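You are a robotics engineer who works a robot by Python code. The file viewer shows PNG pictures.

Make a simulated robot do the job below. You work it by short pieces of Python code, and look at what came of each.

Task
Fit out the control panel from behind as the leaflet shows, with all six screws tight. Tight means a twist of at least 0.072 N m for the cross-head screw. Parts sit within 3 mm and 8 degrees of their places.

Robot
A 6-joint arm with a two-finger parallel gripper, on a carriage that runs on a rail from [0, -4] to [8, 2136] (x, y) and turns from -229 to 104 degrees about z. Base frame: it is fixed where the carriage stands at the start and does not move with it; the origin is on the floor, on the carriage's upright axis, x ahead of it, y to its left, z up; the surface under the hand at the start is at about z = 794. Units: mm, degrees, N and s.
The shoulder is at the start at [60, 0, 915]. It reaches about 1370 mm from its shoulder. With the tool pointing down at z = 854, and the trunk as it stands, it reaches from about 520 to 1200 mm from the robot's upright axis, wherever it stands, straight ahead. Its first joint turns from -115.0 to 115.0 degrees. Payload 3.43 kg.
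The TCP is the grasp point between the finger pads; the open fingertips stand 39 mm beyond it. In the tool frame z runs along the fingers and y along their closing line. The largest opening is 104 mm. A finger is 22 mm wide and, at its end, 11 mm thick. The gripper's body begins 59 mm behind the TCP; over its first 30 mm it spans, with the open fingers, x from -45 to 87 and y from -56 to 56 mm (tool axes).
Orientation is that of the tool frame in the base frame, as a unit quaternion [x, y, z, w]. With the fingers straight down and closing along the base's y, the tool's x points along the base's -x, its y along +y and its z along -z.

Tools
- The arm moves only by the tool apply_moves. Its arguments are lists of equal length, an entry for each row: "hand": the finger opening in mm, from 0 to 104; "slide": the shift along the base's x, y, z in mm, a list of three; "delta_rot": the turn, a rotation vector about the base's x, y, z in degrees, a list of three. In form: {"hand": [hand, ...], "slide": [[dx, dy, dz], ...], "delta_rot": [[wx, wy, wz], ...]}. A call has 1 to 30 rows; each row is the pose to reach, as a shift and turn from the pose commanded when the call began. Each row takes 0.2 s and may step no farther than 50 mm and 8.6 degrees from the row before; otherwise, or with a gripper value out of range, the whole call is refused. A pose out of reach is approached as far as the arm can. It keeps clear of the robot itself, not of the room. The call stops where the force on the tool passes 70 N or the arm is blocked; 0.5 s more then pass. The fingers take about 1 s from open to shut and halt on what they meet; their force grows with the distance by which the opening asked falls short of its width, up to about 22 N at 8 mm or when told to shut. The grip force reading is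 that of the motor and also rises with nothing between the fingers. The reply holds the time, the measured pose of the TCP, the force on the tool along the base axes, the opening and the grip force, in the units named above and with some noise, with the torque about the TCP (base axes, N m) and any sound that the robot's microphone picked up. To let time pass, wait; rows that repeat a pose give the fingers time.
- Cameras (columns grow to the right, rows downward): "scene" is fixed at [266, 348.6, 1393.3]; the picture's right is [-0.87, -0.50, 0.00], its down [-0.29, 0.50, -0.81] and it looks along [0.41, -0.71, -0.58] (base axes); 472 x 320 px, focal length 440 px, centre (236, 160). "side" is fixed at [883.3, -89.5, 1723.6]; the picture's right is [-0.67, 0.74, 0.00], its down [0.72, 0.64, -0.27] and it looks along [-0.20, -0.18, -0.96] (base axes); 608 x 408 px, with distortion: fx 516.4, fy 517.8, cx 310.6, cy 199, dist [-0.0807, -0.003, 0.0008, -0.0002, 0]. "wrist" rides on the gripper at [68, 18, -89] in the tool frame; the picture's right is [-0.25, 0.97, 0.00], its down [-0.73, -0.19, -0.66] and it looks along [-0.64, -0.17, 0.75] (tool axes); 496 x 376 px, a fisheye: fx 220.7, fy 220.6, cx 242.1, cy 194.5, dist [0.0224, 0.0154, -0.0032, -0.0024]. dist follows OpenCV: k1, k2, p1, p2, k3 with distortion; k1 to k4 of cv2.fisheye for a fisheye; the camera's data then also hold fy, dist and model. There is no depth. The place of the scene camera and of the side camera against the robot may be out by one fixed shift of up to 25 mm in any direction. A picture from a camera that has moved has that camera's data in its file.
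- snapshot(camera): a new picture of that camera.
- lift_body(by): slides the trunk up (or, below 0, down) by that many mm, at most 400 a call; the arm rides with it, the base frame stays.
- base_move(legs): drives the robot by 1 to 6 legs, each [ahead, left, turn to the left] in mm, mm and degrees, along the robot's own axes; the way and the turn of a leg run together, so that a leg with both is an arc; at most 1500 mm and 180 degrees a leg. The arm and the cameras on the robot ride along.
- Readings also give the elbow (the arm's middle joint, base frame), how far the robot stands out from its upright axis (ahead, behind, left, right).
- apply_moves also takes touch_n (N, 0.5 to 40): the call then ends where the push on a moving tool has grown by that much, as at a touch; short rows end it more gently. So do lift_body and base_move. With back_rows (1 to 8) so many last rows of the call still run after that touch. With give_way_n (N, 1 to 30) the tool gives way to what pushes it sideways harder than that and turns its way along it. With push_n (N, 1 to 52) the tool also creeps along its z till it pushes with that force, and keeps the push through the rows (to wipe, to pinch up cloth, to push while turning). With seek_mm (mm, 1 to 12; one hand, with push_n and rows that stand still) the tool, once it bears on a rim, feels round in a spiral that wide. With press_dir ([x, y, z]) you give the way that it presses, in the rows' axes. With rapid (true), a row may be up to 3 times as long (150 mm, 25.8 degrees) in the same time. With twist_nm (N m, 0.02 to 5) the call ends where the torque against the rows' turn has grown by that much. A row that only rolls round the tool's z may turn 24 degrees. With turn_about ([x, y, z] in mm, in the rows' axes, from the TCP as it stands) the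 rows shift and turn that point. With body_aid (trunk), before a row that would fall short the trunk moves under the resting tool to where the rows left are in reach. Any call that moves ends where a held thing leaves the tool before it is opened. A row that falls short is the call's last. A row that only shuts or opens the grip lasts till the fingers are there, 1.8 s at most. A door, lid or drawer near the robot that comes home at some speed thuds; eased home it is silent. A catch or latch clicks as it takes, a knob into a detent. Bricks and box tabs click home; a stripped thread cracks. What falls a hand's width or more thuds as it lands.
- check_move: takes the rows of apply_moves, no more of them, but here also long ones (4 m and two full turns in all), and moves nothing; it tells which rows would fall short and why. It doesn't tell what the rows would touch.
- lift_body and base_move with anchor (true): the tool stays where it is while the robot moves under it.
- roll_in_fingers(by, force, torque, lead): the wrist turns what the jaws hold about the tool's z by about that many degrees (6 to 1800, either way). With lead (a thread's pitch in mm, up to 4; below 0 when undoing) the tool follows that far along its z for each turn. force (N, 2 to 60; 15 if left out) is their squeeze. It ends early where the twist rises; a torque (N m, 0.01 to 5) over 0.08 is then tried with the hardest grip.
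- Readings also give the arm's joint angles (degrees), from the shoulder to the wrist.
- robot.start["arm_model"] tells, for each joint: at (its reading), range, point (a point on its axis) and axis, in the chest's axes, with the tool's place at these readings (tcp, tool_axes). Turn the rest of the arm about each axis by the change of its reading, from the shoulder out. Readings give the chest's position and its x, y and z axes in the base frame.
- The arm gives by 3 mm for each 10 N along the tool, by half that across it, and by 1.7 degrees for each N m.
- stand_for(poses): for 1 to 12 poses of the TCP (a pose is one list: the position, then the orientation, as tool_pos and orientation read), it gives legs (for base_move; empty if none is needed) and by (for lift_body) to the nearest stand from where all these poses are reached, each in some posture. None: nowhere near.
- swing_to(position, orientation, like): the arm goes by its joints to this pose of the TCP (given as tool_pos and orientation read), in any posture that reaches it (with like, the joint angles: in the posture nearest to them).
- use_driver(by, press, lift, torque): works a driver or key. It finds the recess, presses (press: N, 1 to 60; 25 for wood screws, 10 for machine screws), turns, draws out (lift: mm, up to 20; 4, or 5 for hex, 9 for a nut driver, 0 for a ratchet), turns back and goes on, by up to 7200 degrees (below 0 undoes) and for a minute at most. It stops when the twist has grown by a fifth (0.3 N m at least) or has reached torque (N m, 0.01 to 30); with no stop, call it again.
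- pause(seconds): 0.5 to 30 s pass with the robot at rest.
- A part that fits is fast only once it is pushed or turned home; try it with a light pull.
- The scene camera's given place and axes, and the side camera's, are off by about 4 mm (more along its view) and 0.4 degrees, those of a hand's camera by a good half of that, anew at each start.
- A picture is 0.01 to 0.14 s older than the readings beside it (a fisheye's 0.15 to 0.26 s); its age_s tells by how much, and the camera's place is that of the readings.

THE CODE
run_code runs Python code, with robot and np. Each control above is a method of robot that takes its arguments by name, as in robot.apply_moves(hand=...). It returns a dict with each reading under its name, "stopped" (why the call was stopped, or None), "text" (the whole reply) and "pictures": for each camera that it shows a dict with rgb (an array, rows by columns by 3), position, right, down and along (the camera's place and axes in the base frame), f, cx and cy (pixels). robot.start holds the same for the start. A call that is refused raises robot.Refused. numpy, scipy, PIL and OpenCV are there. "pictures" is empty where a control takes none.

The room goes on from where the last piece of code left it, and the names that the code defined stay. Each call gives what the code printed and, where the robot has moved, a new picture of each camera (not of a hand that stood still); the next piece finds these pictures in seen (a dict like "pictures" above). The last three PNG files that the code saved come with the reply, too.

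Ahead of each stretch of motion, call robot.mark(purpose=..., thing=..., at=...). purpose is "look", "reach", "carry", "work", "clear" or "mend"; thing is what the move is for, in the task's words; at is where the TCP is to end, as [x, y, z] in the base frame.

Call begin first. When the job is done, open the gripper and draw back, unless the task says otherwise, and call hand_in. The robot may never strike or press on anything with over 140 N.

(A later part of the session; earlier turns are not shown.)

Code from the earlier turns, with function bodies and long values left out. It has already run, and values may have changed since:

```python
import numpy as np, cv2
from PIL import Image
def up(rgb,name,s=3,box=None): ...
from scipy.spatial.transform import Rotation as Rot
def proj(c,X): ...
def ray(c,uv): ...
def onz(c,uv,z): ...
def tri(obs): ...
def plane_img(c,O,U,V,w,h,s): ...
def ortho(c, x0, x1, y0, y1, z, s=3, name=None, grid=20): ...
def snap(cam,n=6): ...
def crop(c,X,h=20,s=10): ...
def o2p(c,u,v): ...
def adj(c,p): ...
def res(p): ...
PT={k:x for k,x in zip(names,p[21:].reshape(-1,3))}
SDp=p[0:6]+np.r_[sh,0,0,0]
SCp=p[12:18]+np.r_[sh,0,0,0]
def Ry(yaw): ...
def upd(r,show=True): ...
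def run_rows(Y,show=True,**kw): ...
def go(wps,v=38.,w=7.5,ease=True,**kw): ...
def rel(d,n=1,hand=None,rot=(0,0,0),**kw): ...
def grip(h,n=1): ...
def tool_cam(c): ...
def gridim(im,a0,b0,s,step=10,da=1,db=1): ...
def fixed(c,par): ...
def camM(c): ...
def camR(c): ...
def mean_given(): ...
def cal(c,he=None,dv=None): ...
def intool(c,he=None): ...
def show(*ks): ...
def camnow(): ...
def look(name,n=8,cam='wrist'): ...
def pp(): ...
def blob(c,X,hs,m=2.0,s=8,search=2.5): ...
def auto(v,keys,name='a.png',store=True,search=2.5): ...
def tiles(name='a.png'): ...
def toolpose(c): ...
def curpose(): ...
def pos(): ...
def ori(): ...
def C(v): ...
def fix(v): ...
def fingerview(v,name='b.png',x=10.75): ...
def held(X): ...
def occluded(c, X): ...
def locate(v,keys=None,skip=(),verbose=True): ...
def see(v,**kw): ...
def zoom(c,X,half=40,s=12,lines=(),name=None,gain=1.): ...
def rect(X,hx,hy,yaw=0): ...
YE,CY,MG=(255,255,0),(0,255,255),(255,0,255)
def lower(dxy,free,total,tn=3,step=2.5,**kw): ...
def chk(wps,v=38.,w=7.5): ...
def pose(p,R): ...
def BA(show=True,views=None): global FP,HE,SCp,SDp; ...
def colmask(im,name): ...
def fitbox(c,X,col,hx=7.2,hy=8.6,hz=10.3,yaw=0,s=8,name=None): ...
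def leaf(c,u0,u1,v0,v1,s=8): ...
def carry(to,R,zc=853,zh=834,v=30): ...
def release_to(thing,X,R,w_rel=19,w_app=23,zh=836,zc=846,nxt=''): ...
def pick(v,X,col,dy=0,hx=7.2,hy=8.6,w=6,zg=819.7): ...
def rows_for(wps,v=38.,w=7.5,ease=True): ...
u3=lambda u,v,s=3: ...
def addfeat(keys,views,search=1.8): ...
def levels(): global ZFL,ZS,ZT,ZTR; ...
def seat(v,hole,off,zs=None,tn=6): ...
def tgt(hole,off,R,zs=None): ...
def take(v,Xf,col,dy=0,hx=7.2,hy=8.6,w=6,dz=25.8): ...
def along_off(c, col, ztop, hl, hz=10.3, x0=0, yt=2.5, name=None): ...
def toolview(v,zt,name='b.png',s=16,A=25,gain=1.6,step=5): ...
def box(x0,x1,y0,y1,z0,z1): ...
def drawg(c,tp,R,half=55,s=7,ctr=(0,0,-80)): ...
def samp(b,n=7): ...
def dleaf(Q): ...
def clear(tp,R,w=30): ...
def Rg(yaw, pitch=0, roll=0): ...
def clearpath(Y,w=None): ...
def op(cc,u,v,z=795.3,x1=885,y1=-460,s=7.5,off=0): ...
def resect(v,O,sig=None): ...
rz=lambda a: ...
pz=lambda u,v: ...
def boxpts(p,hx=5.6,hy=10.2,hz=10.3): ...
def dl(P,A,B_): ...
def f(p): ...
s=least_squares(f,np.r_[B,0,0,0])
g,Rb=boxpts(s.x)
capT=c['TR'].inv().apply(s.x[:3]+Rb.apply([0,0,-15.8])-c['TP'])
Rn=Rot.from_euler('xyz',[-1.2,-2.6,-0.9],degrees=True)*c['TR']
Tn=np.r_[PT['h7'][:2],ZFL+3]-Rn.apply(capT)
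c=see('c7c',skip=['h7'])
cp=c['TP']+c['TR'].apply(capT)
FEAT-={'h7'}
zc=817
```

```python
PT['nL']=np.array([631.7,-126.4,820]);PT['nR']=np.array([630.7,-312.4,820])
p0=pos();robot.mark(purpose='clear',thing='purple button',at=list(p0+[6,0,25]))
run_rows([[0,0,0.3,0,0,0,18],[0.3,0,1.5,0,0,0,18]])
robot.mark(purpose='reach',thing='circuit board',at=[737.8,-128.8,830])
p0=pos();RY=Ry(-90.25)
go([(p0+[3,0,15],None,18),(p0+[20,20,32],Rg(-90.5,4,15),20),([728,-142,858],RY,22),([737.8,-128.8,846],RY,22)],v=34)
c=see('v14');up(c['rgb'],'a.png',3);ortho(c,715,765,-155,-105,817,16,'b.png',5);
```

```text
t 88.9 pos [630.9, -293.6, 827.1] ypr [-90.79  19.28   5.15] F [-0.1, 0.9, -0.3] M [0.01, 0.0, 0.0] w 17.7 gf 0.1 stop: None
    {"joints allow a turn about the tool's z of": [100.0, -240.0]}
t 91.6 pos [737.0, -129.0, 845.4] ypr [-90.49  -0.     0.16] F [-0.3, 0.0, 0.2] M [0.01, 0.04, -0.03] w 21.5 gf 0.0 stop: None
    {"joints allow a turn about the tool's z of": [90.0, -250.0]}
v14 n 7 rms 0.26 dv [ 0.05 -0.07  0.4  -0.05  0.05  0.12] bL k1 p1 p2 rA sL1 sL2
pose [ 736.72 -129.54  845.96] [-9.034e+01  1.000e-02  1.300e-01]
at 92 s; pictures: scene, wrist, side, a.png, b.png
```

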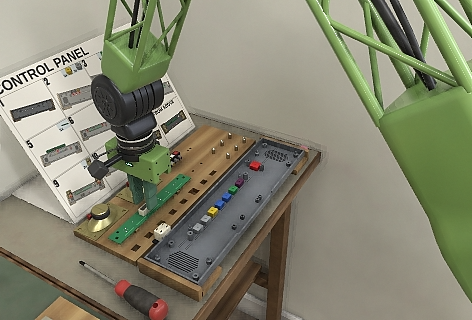

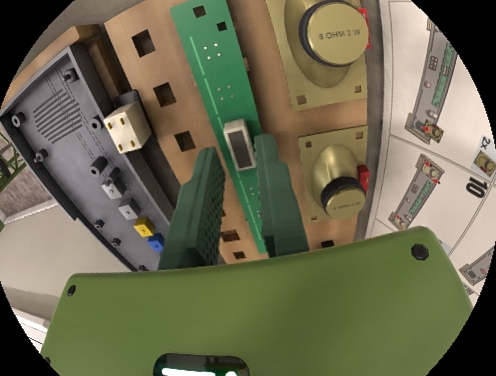

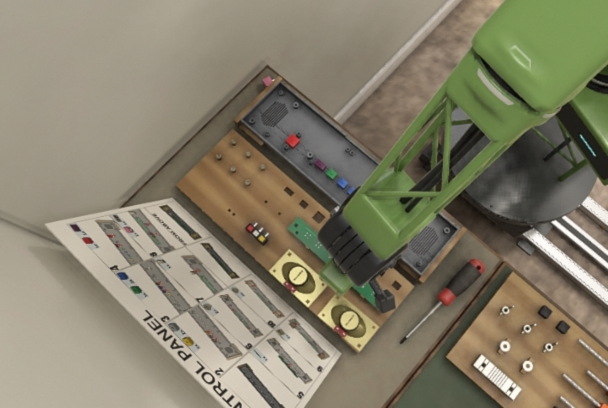

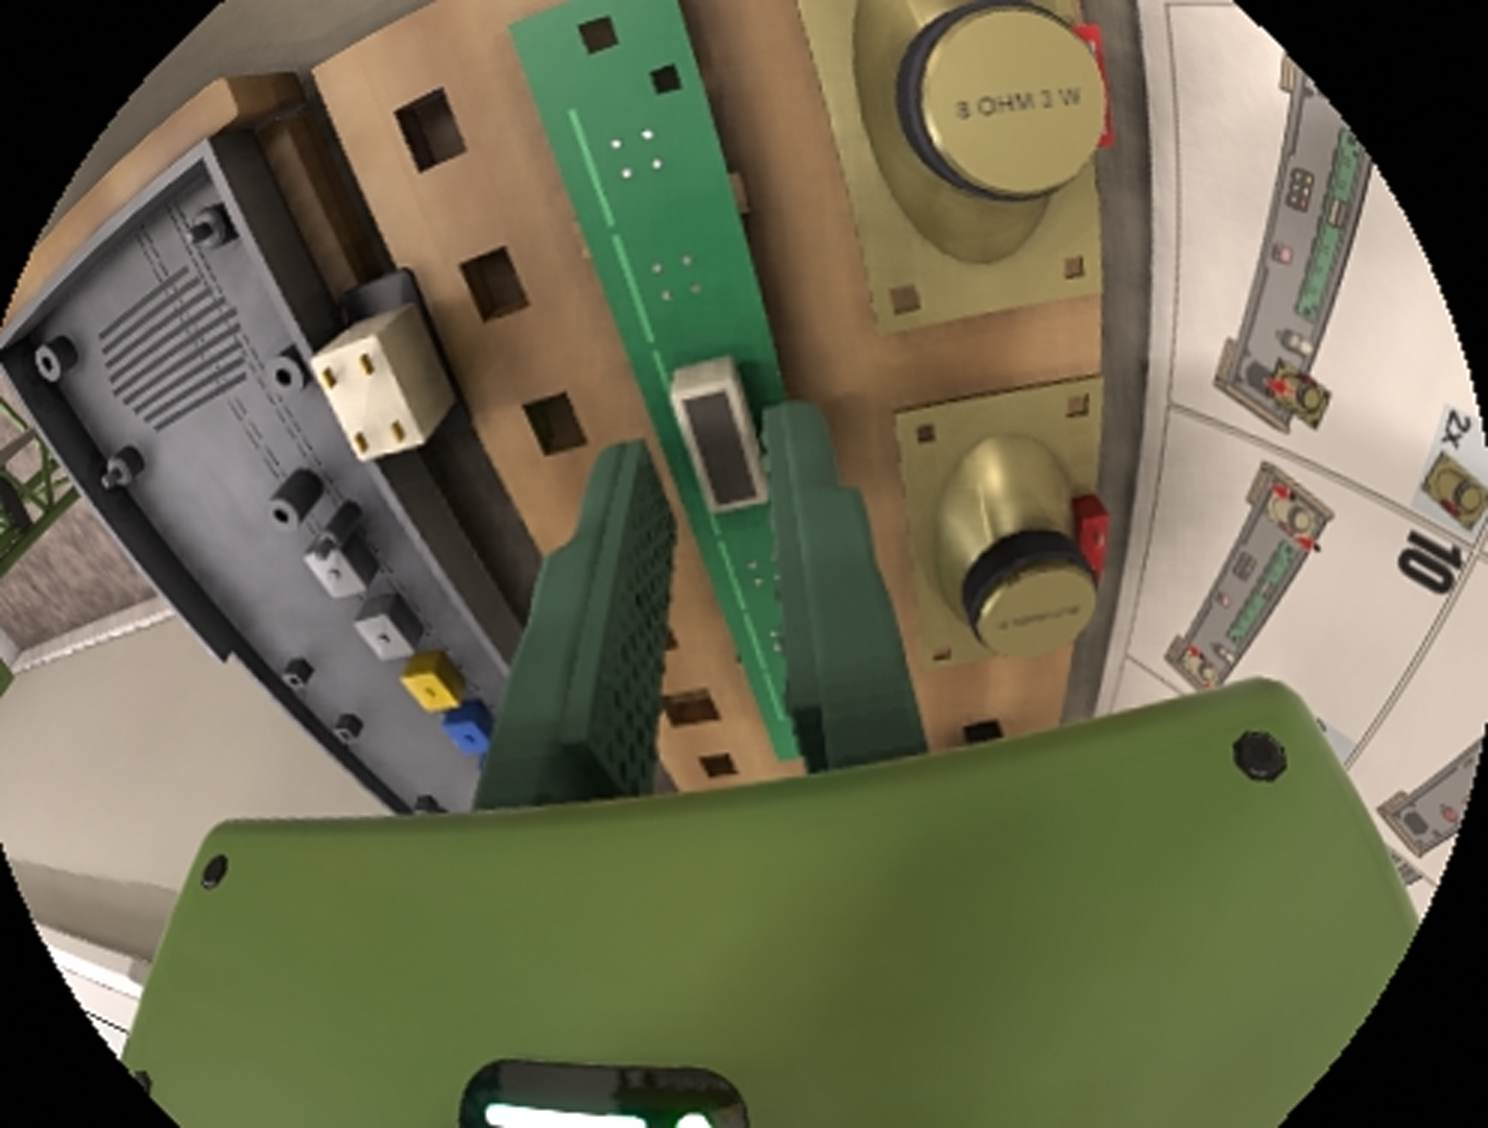

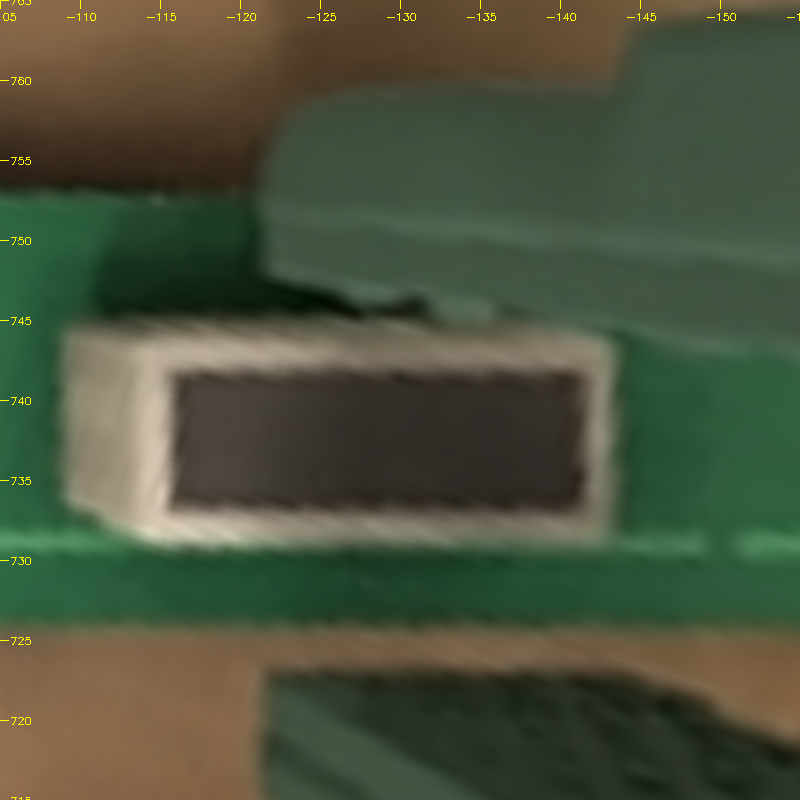

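```python
go([([737.5,-131,830.3],RY,21.5)],v=7,touch_n=5,ease=False)
grip(3)
c=see('v14g',skip=['p1','p2','p3','p4'])
o=auto('v14g',['p1','p2'],store=False);tiles('a.png')
print({k:np.round(v-PT[k],2) for k,v in o.items()})
PCB={k:c['TR'].inv().apply(PT[k]-c['TP']) for k in('p1','p2','p3','p4')};print(PCB)
Image.fromarray(leaf(look('v14g',20),0,215,190,304,7)).save('b.png')
```

```text
t 92.6 pos [737.0, -130.7, 831.8] ypr [-90.49  -0.     0.16] F [-0.6, 0.6, 0.2] M [-0.03, 0.01, -0.02] w 21.5 gf 0.1 stop: None
    {"joints allow a turn about the tool's z of": [90.0, -250.0]}
t 93.6 pos [737.0, -130.8, 831.8] ypr [-90.49  -0.     0.16] F [-0.5, 0.1, -0.3] M [-0.01, -0.01, -0.02] w 12.8 gf 19.9 stop: None
    {'mean force': [-0.01, -0.08, -0.04], "joints allow a turn about the tool's z of": [90.0, -250.0]}
v14g n 4 rms 0.10 dv [ 0.9   0.88 -0.12  0.02 -0.01  0.12] bL k1 rA sL1
pose [ 737.9  -130.52  831.16] [-90.34  -0.1    0.22]
{'p1': array([0.76, 0.25, 0.  ]), 'p2': array([0.32, 0.09, 0.  ])}
{'p1': array([85.49549976, -0.87120866, 26.63740237]), 'p2': array([73.55588797,  8.41563905, 27.0204108 ]), 'p3': array([-112.601798  ,    8.66462525,   25.98196772]), 'p4': array([-122.68411249,   -0.25075612,   26.39415189])}
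at 94 s; pictures: scene, wrist, side, a.png, b.png
```

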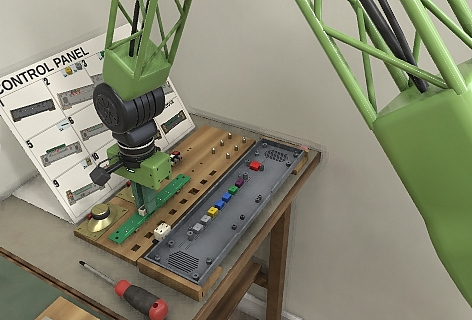

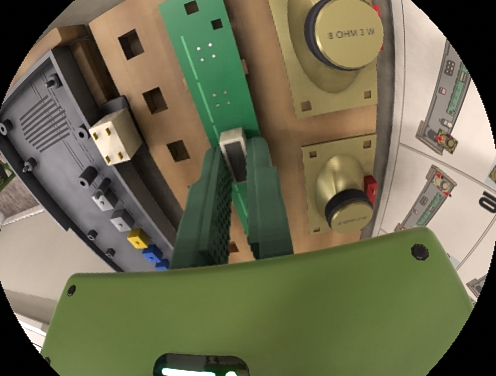

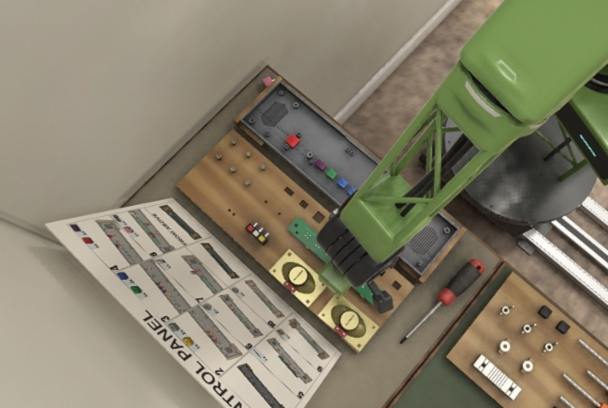

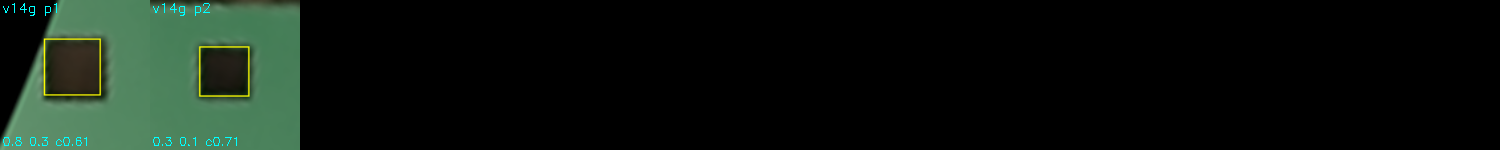

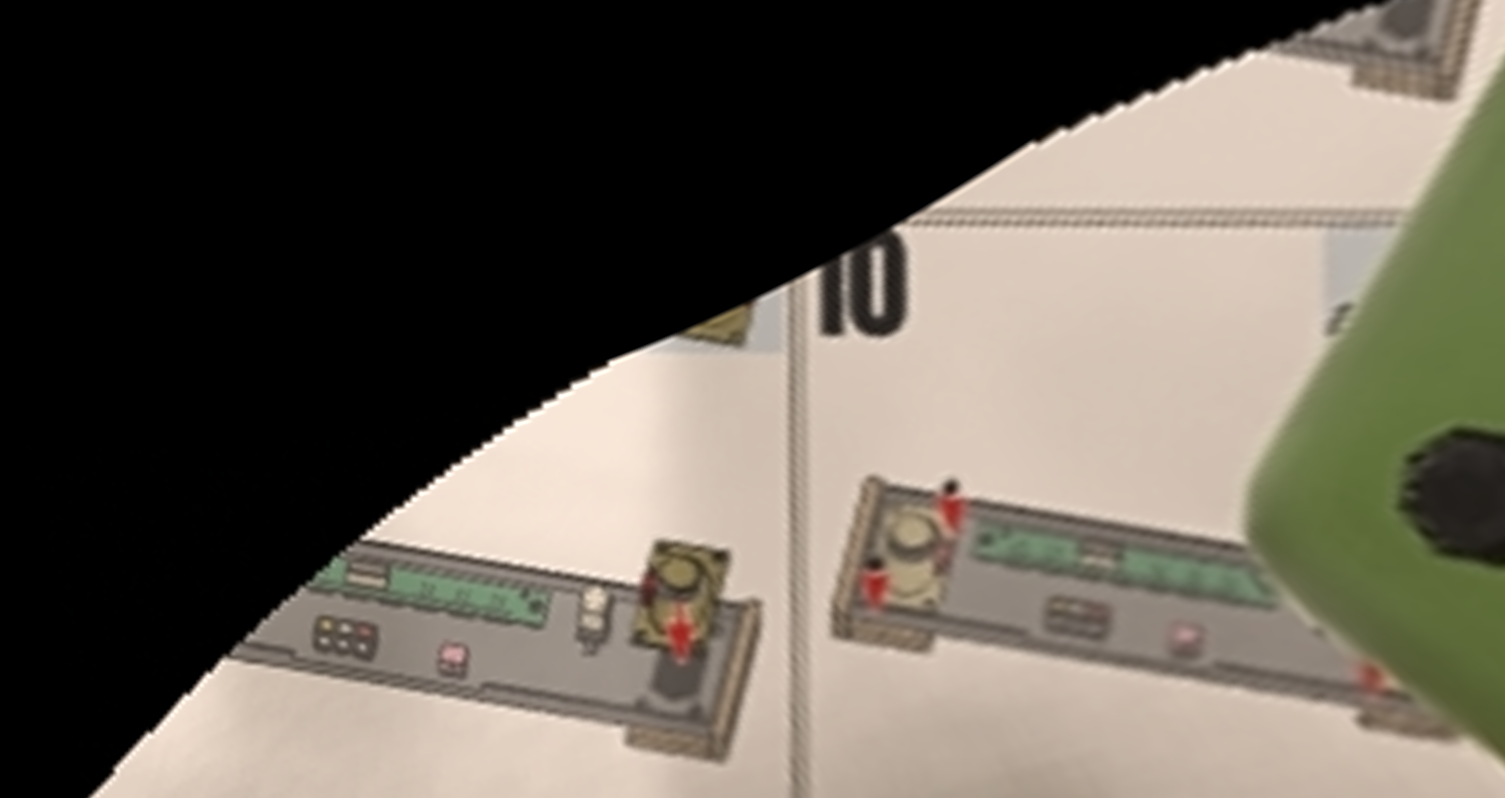

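```python
FEAT-={'p1','p2','p3','p4'}
for k in('k0','k2','k5'):PT[k][2]=ZTR
robot.mark(purpose='carry',thing='circuit board',at=[622.5,-200,841.5])
p0=pos()
go([(p0+[0,0,16],None,None),(p0+[-16,-12,36],None,None),([640,-191,866],None,None),([622.5,-200,857],None,None),([622.5,-200,852],None,None)],v=26)
c=see('c9',skip=['bL','bR']);up(c['rgb'],'a.png',3)
Pw={k:c['TP']+c['TR'].apply(v) for k,v in PCB.items()};print({k:np.round(v,2) for k,v in Pw.items()})
s2=adj(look('s',4,'side'),SDp);s3=adj(look('s',4,'scene'),SCp)
zt=np.mean([v[2] for v in Pw.values()])
ortho(c,595,650,-345,-95,zt,6,'b.png',10);up(s3['rgb'],'c.png',7,(150,130,300,270))
```

```text
t 95.9 pos [623.6, -200.0, 850.9] ypr [-90.49  -0.     0.16] F [0.1, 1.3, 0.3] M [0.01, 0.04, 0.02] w 12.8 gf 18.8 stop: None
    {"joints allow a turn about the tool's z of": [100.0, -240.0]}
c9 n 5 rms 0.08 dv [ 0.15  0.61  0.18 -0.03 -0.01  0.11] k3 k4 k6 rA rB
pose [ 623.14 -199.61  851.19] [-9.034e+01 -6.000e-02  1.500e-01]
{'p1': array([ 622.81, -114.04,  824.79]), 'p2': array([ 632.03, -126.04,  824.38]), 'p3': array([ 631.16, -312.19,  824.92]), 'p4': array([ 622.19, -322.22,  824.47])}
at 96 s; pictures: scene, wrist, side, a.png, b.png, c.png
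```

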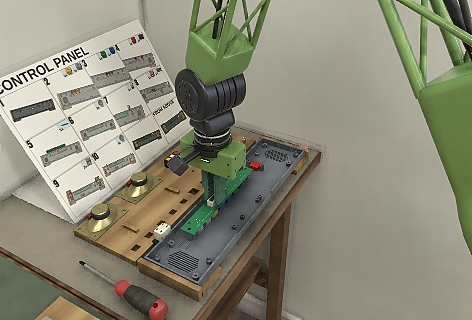

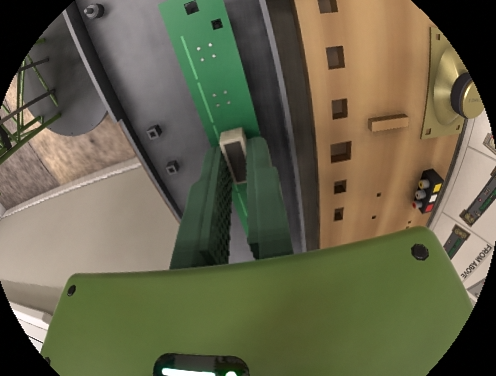

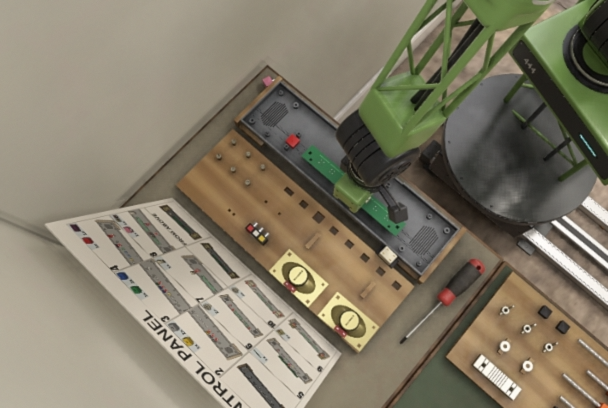

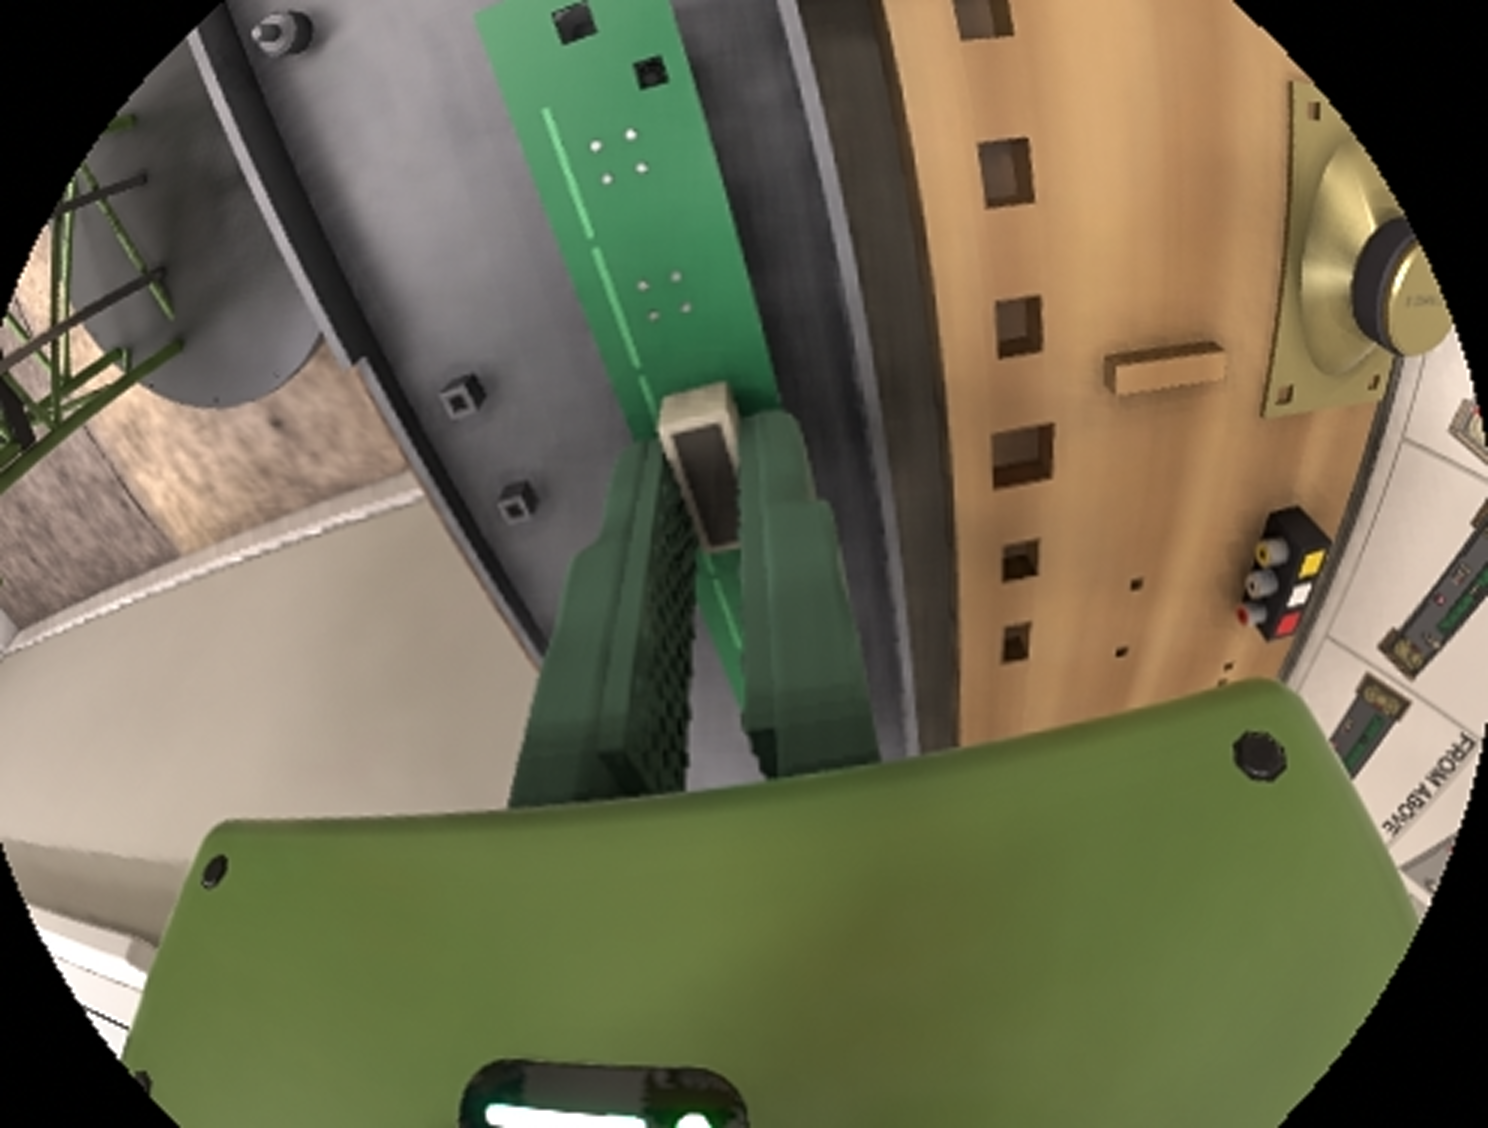

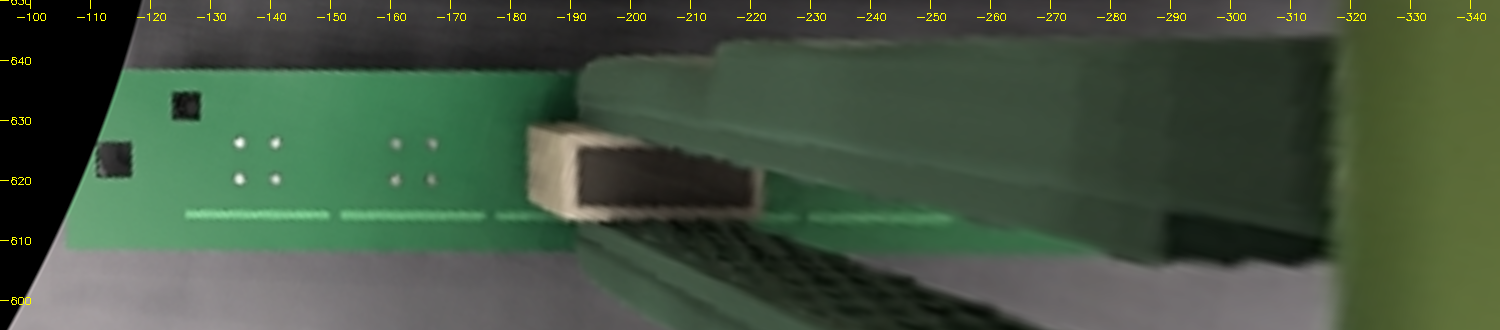

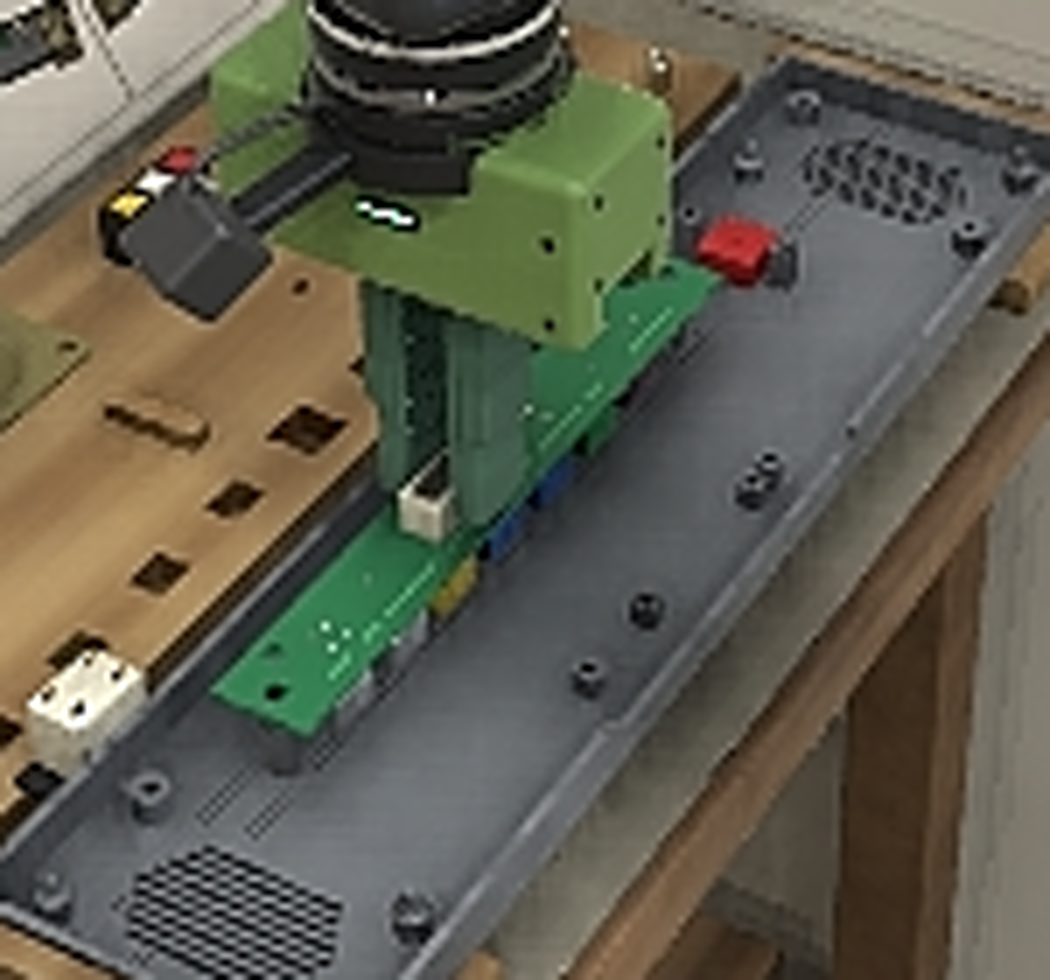

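```python
lower([-0.75,-0.35],1.5,11,tn=4,step=1.6)
c=see('c9b',skip=['bL','bR']);Pw={k:c['TP']+c['TR'].apply(v) for k,v in PCB.items()};print({k:np.round(v,2) for k,v in Pw.items()})
zt=np.mean([v[2] for v in Pw.values()])
ortho(c,605,645,-150,-105,zt,20,'b.png',5);s3=adj(look('s',4,'scene'),SCp);up(s3['rgb'],'c.png',7,(150,130,300,270))
s2=adj(look('s',4,'side'),SDp);ortho(s2,595,650,-345,-95,zt,6,'a.png',10);
```

```text
t 98.1 pos [622.0, -200.4, 842.5] ypr [-90.49  -0.     0.16] F [-0.5, 0.0, -0.2] M [-0.04, -0.01, -0.01] w 12.8 gf 18.8 stop: stopped in row 7: the force on the tool changed by as much as was asked; the commanded pose now lies on the row's line, as far along as the tool got
    {"joints allow a turn about the tool's z of": [100.0, -240.0], 'stopped in row 7': "the force on the tool changed by as much as was asked; the commanded pose now lies on the row's line, as far along as the tool got"}
c9b n 5 rms 0.06 dv [ 0.87  0.44  0.08 -0.   -0.01  0.14] k3 k4 k6 rA rB
pose [ 622.22 -200.24  842.03] [-90.33  -0.11   0.14]
{'p1': array([ 621.89, -114.68,  815.6 ]), 'p2': array([ 631.1 , -126.67,  815.2 ]), 'p3': array([ 630.29, -312.83,  815.78]), 'p4': array([ 621.32, -322.86,  815.33])}
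at 98 s; pictures: scene, wrist, side, b.png, c.png, a.png
```

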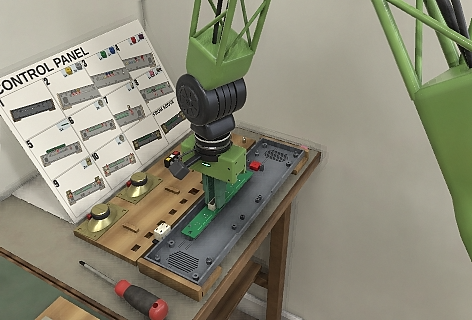

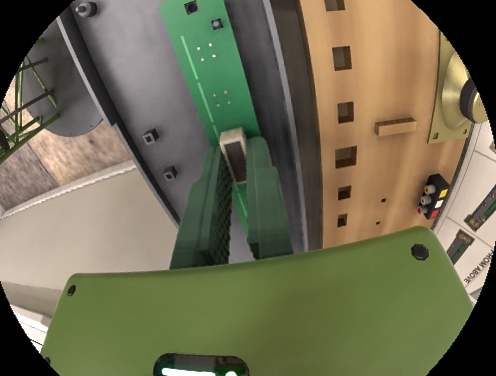

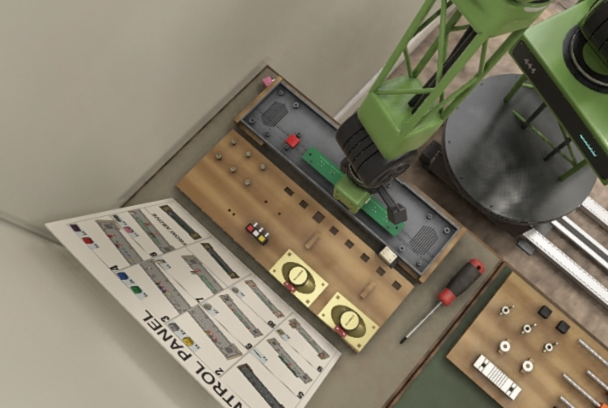

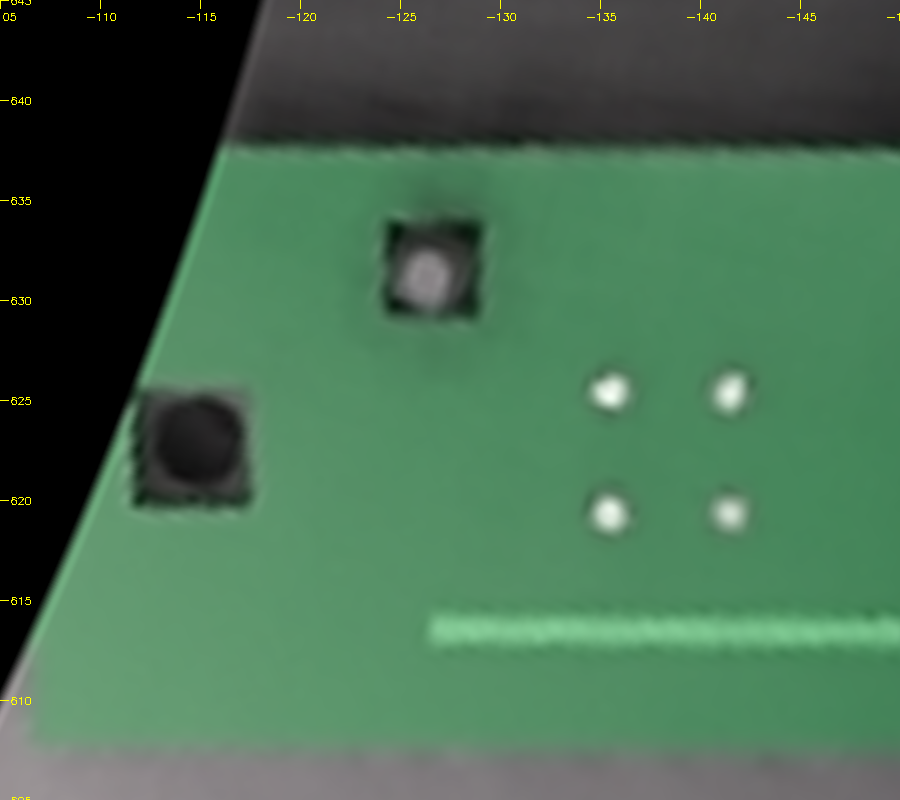

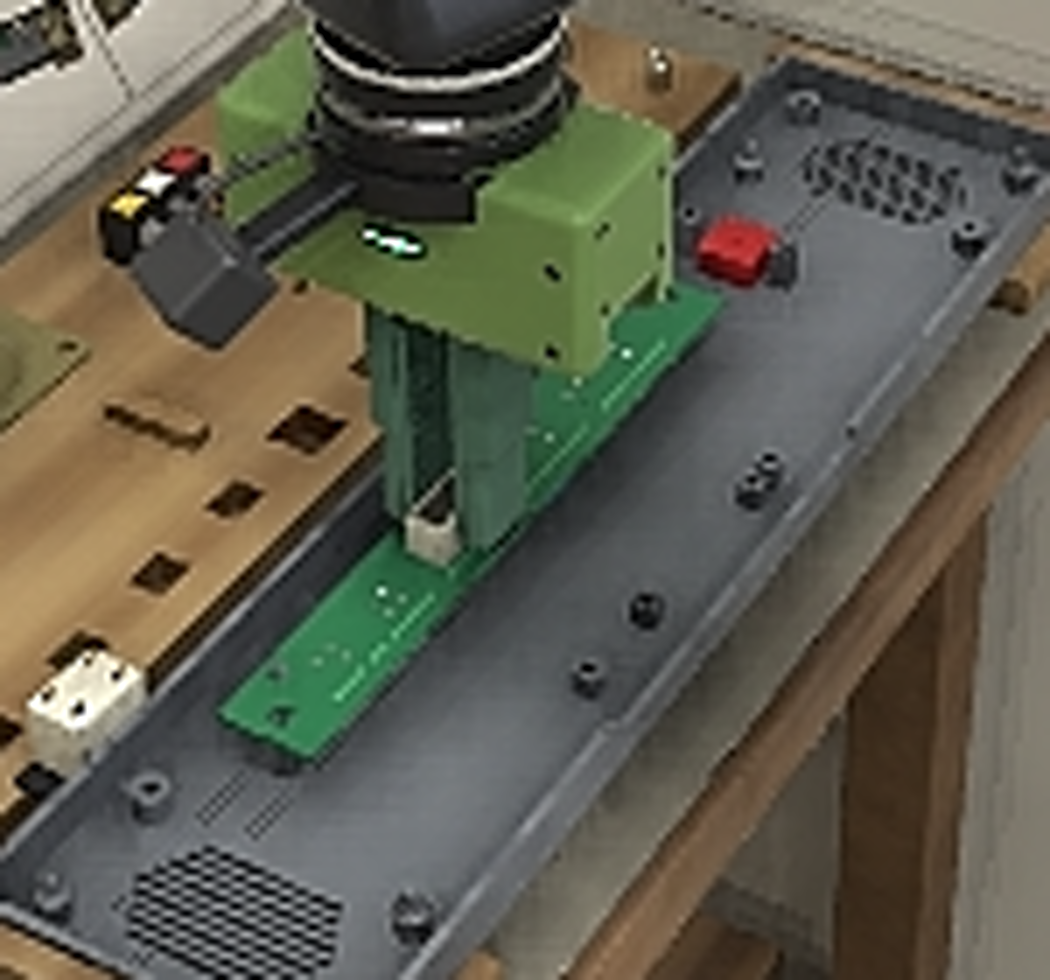

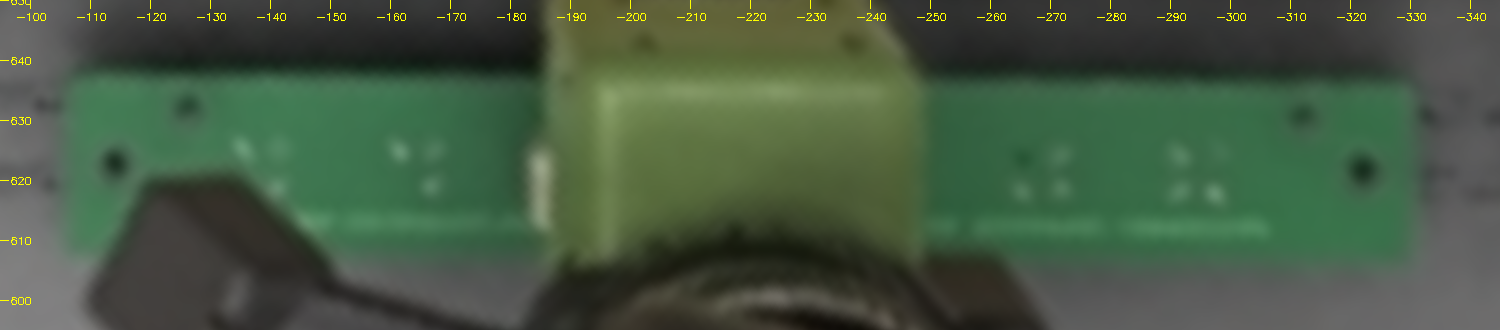

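```python
FEAT-={'bL','bR'}
p0=pos();robot.mark(purpose='clear',thing='circuit board',at=list(p0+[0,0,22]));grip(18)
show('scr1','scr2','scr3','scr4','scr5','scr6')
robot.mark(purpose='reach',thing='screw',at=[696.5,-374.3,824])
p0=pos()
go([(p0+[0,0,14],None,18),(p0+[12,-25,20],None,17),([690,-358,852],RY,15),([696.5,-374.3,837],RY,15)],v=34)
c=see('v15');up(c['rgb'],'a.png',3)
S1=np.array([696.5,-374.3,805])
Image.fromarray(np.vstack([np.hstack([zoom(C(v),S1,16,12,gain=1.5) for v in('v15','v5','c8','v10')]),np.hstack([zoom(C(v),X,16,12,gain=1.5) for v,X in(('v6',[737,-374.5,805]),('v11',[736.6,-450,805]),('g2',[696,-449.5,805]),('c6',[696.5,-374.3,805]))])])).save('b.png')
```

```text
t 98.7 pos [622.0, -200.4, 842.5] ypr [-90.49  -0.     0.16] F [0.5, -0.4, -0.2] M [0.06, 0.01, 0.0] w 18.1 gf 0.1 stop: None
    {'mean force': [0.13, -0.01, 0.02], "joints allow a turn about the tool's z of": [100.0, -240.0]}
scr1 [ 696.5 -374.   807.6]; scr2 [ 696.4 -411.7  807.7]; scr3 [ 696.2 -448.8  808.3]; scr4 [ 736.7 -374.6  807.7]; scr5 [ 736.5 -411.5  807.9]; scr6 [ 736.6 -450.   807.3]; 
t 101.0 pos [697.6, -373.2, 837.2] ypr [-8.984e+01 -2.400e-01  8.000e-02] F [0.4, -0.2, 0.2] M [0.02, 0.01, 0.03] w 15.3 gf 0.1 stop: None
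    {"joints allow a turn about the tool's z of": [110.0, -230.0]}
v15 n 8 rms 0.18 dv [-0.5  -0.08  0.1   0.11  0.05  0.08] jB k7 sR2 t2 t3 t4 wA wB
pose [ 696.87 -373.63  837.62] [-89.74  -0.16   0.2 ]
at 101 s; pictures: scene, wrist, side, a.png, b.png
```

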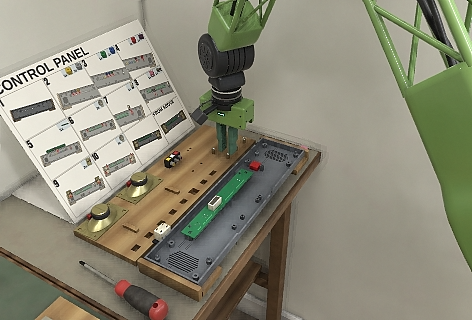

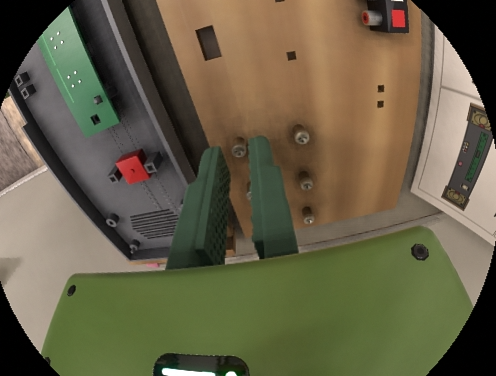

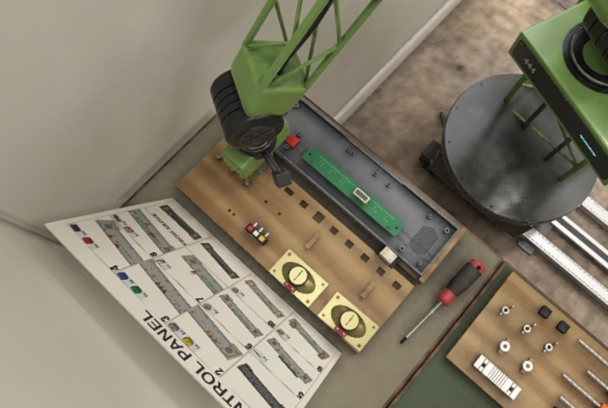

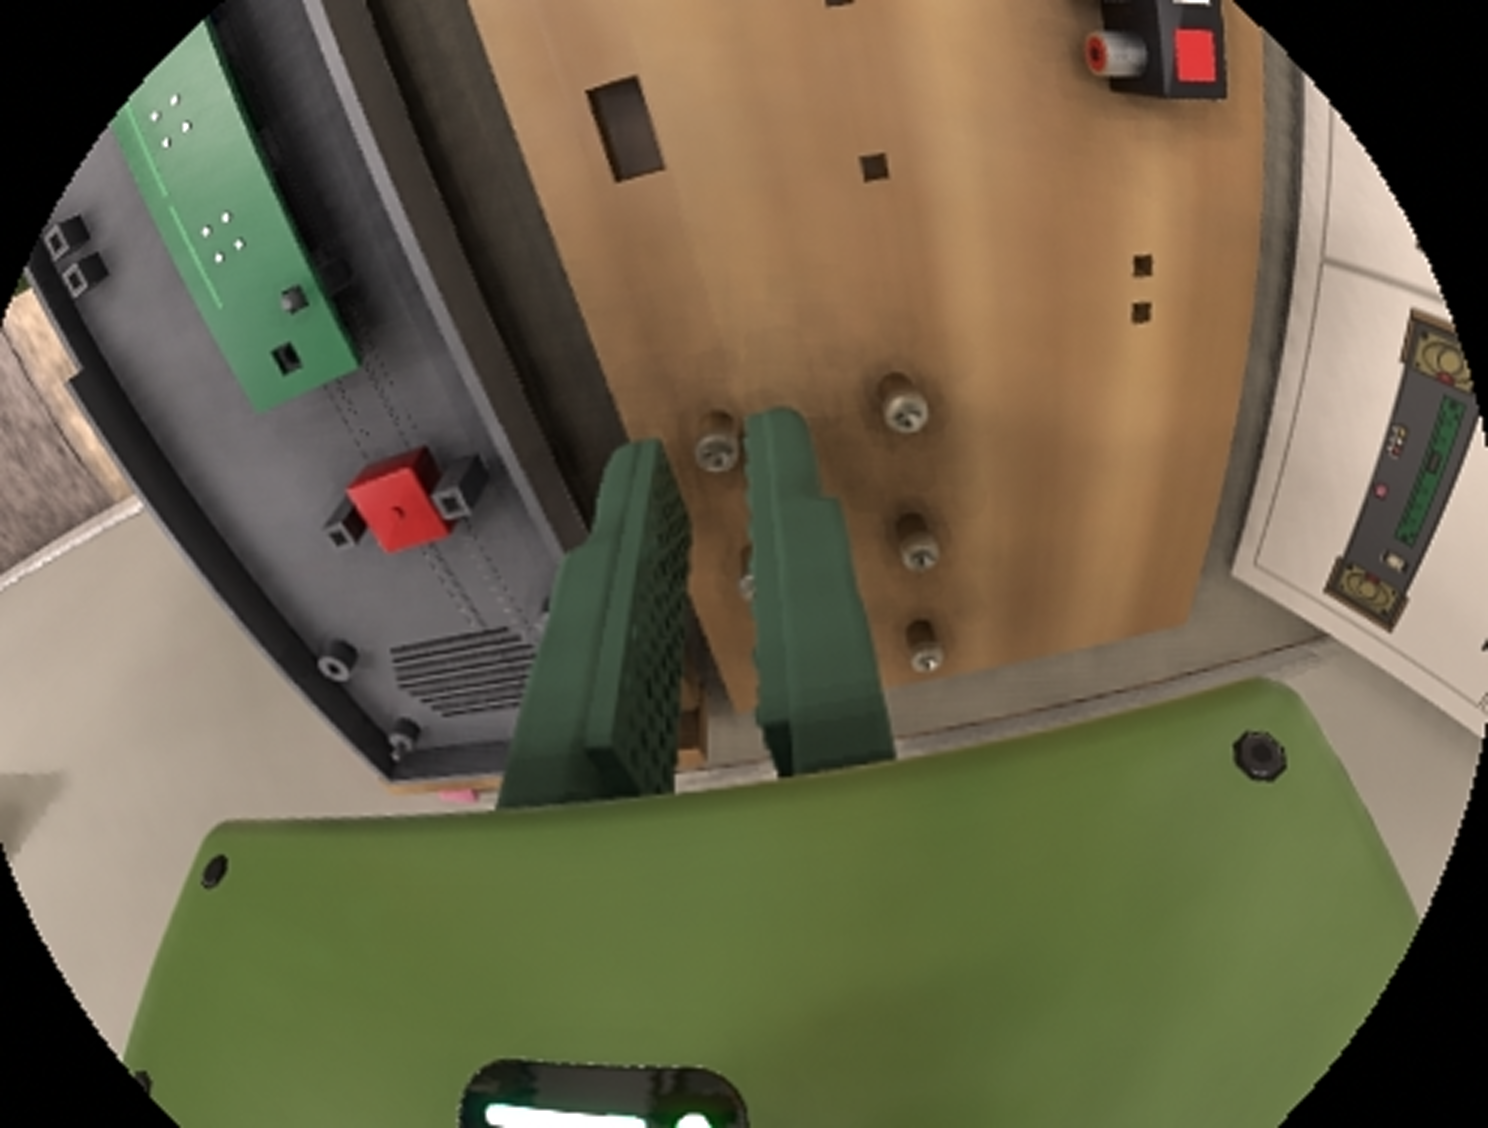

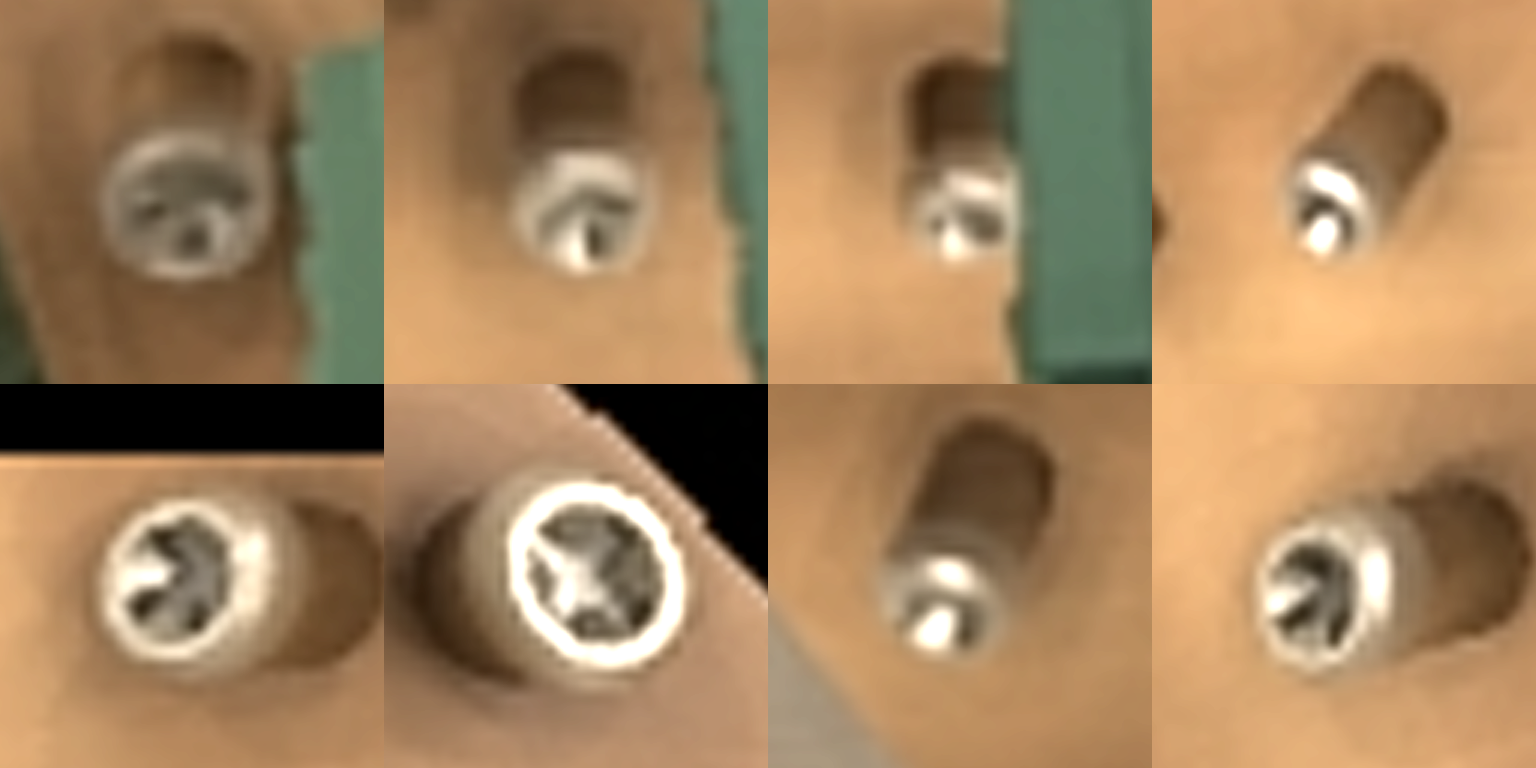

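```python
def circ(X,r,n=24): return [np.array(X,float)+[r*np.cos(a),r*np.sin(a),0] for a in np.linspace(0,2*np.pi,n,endpoint=False)]
def scrz(v,xy,zb=805.3,h=16,s=12,post=True,gain=1.5):
    L=[(circ([*xy,zb],4),YE),(circ([*xy,zb+3.1],3),MG)]+([(circ([*xy,ZTR],3.5),CY)] if post else [])
    return zoom(C(v),[*xy,zb],h,s,L,gain=gain)
A1,A4,A6,A3=[696.5,-374.3],[736.8,-374.5],[736.5,-449.3],[696.1,-449.1]
Image.fromarray(np.vstack([np.hstack([scrz(v,A1) for v in('v15','v5','c6','v10')]),np.hstack([scrz('v6',A4),scrz('v15',A4),scrz('v11',A6),scrz('g2',A3)])])).save('b.png')
Image.fromarray(leaf(look('v15',20),305,425,215,290,12)).save('a.png')
```

```text
at 101 s; pictures: b.png, a.png
```

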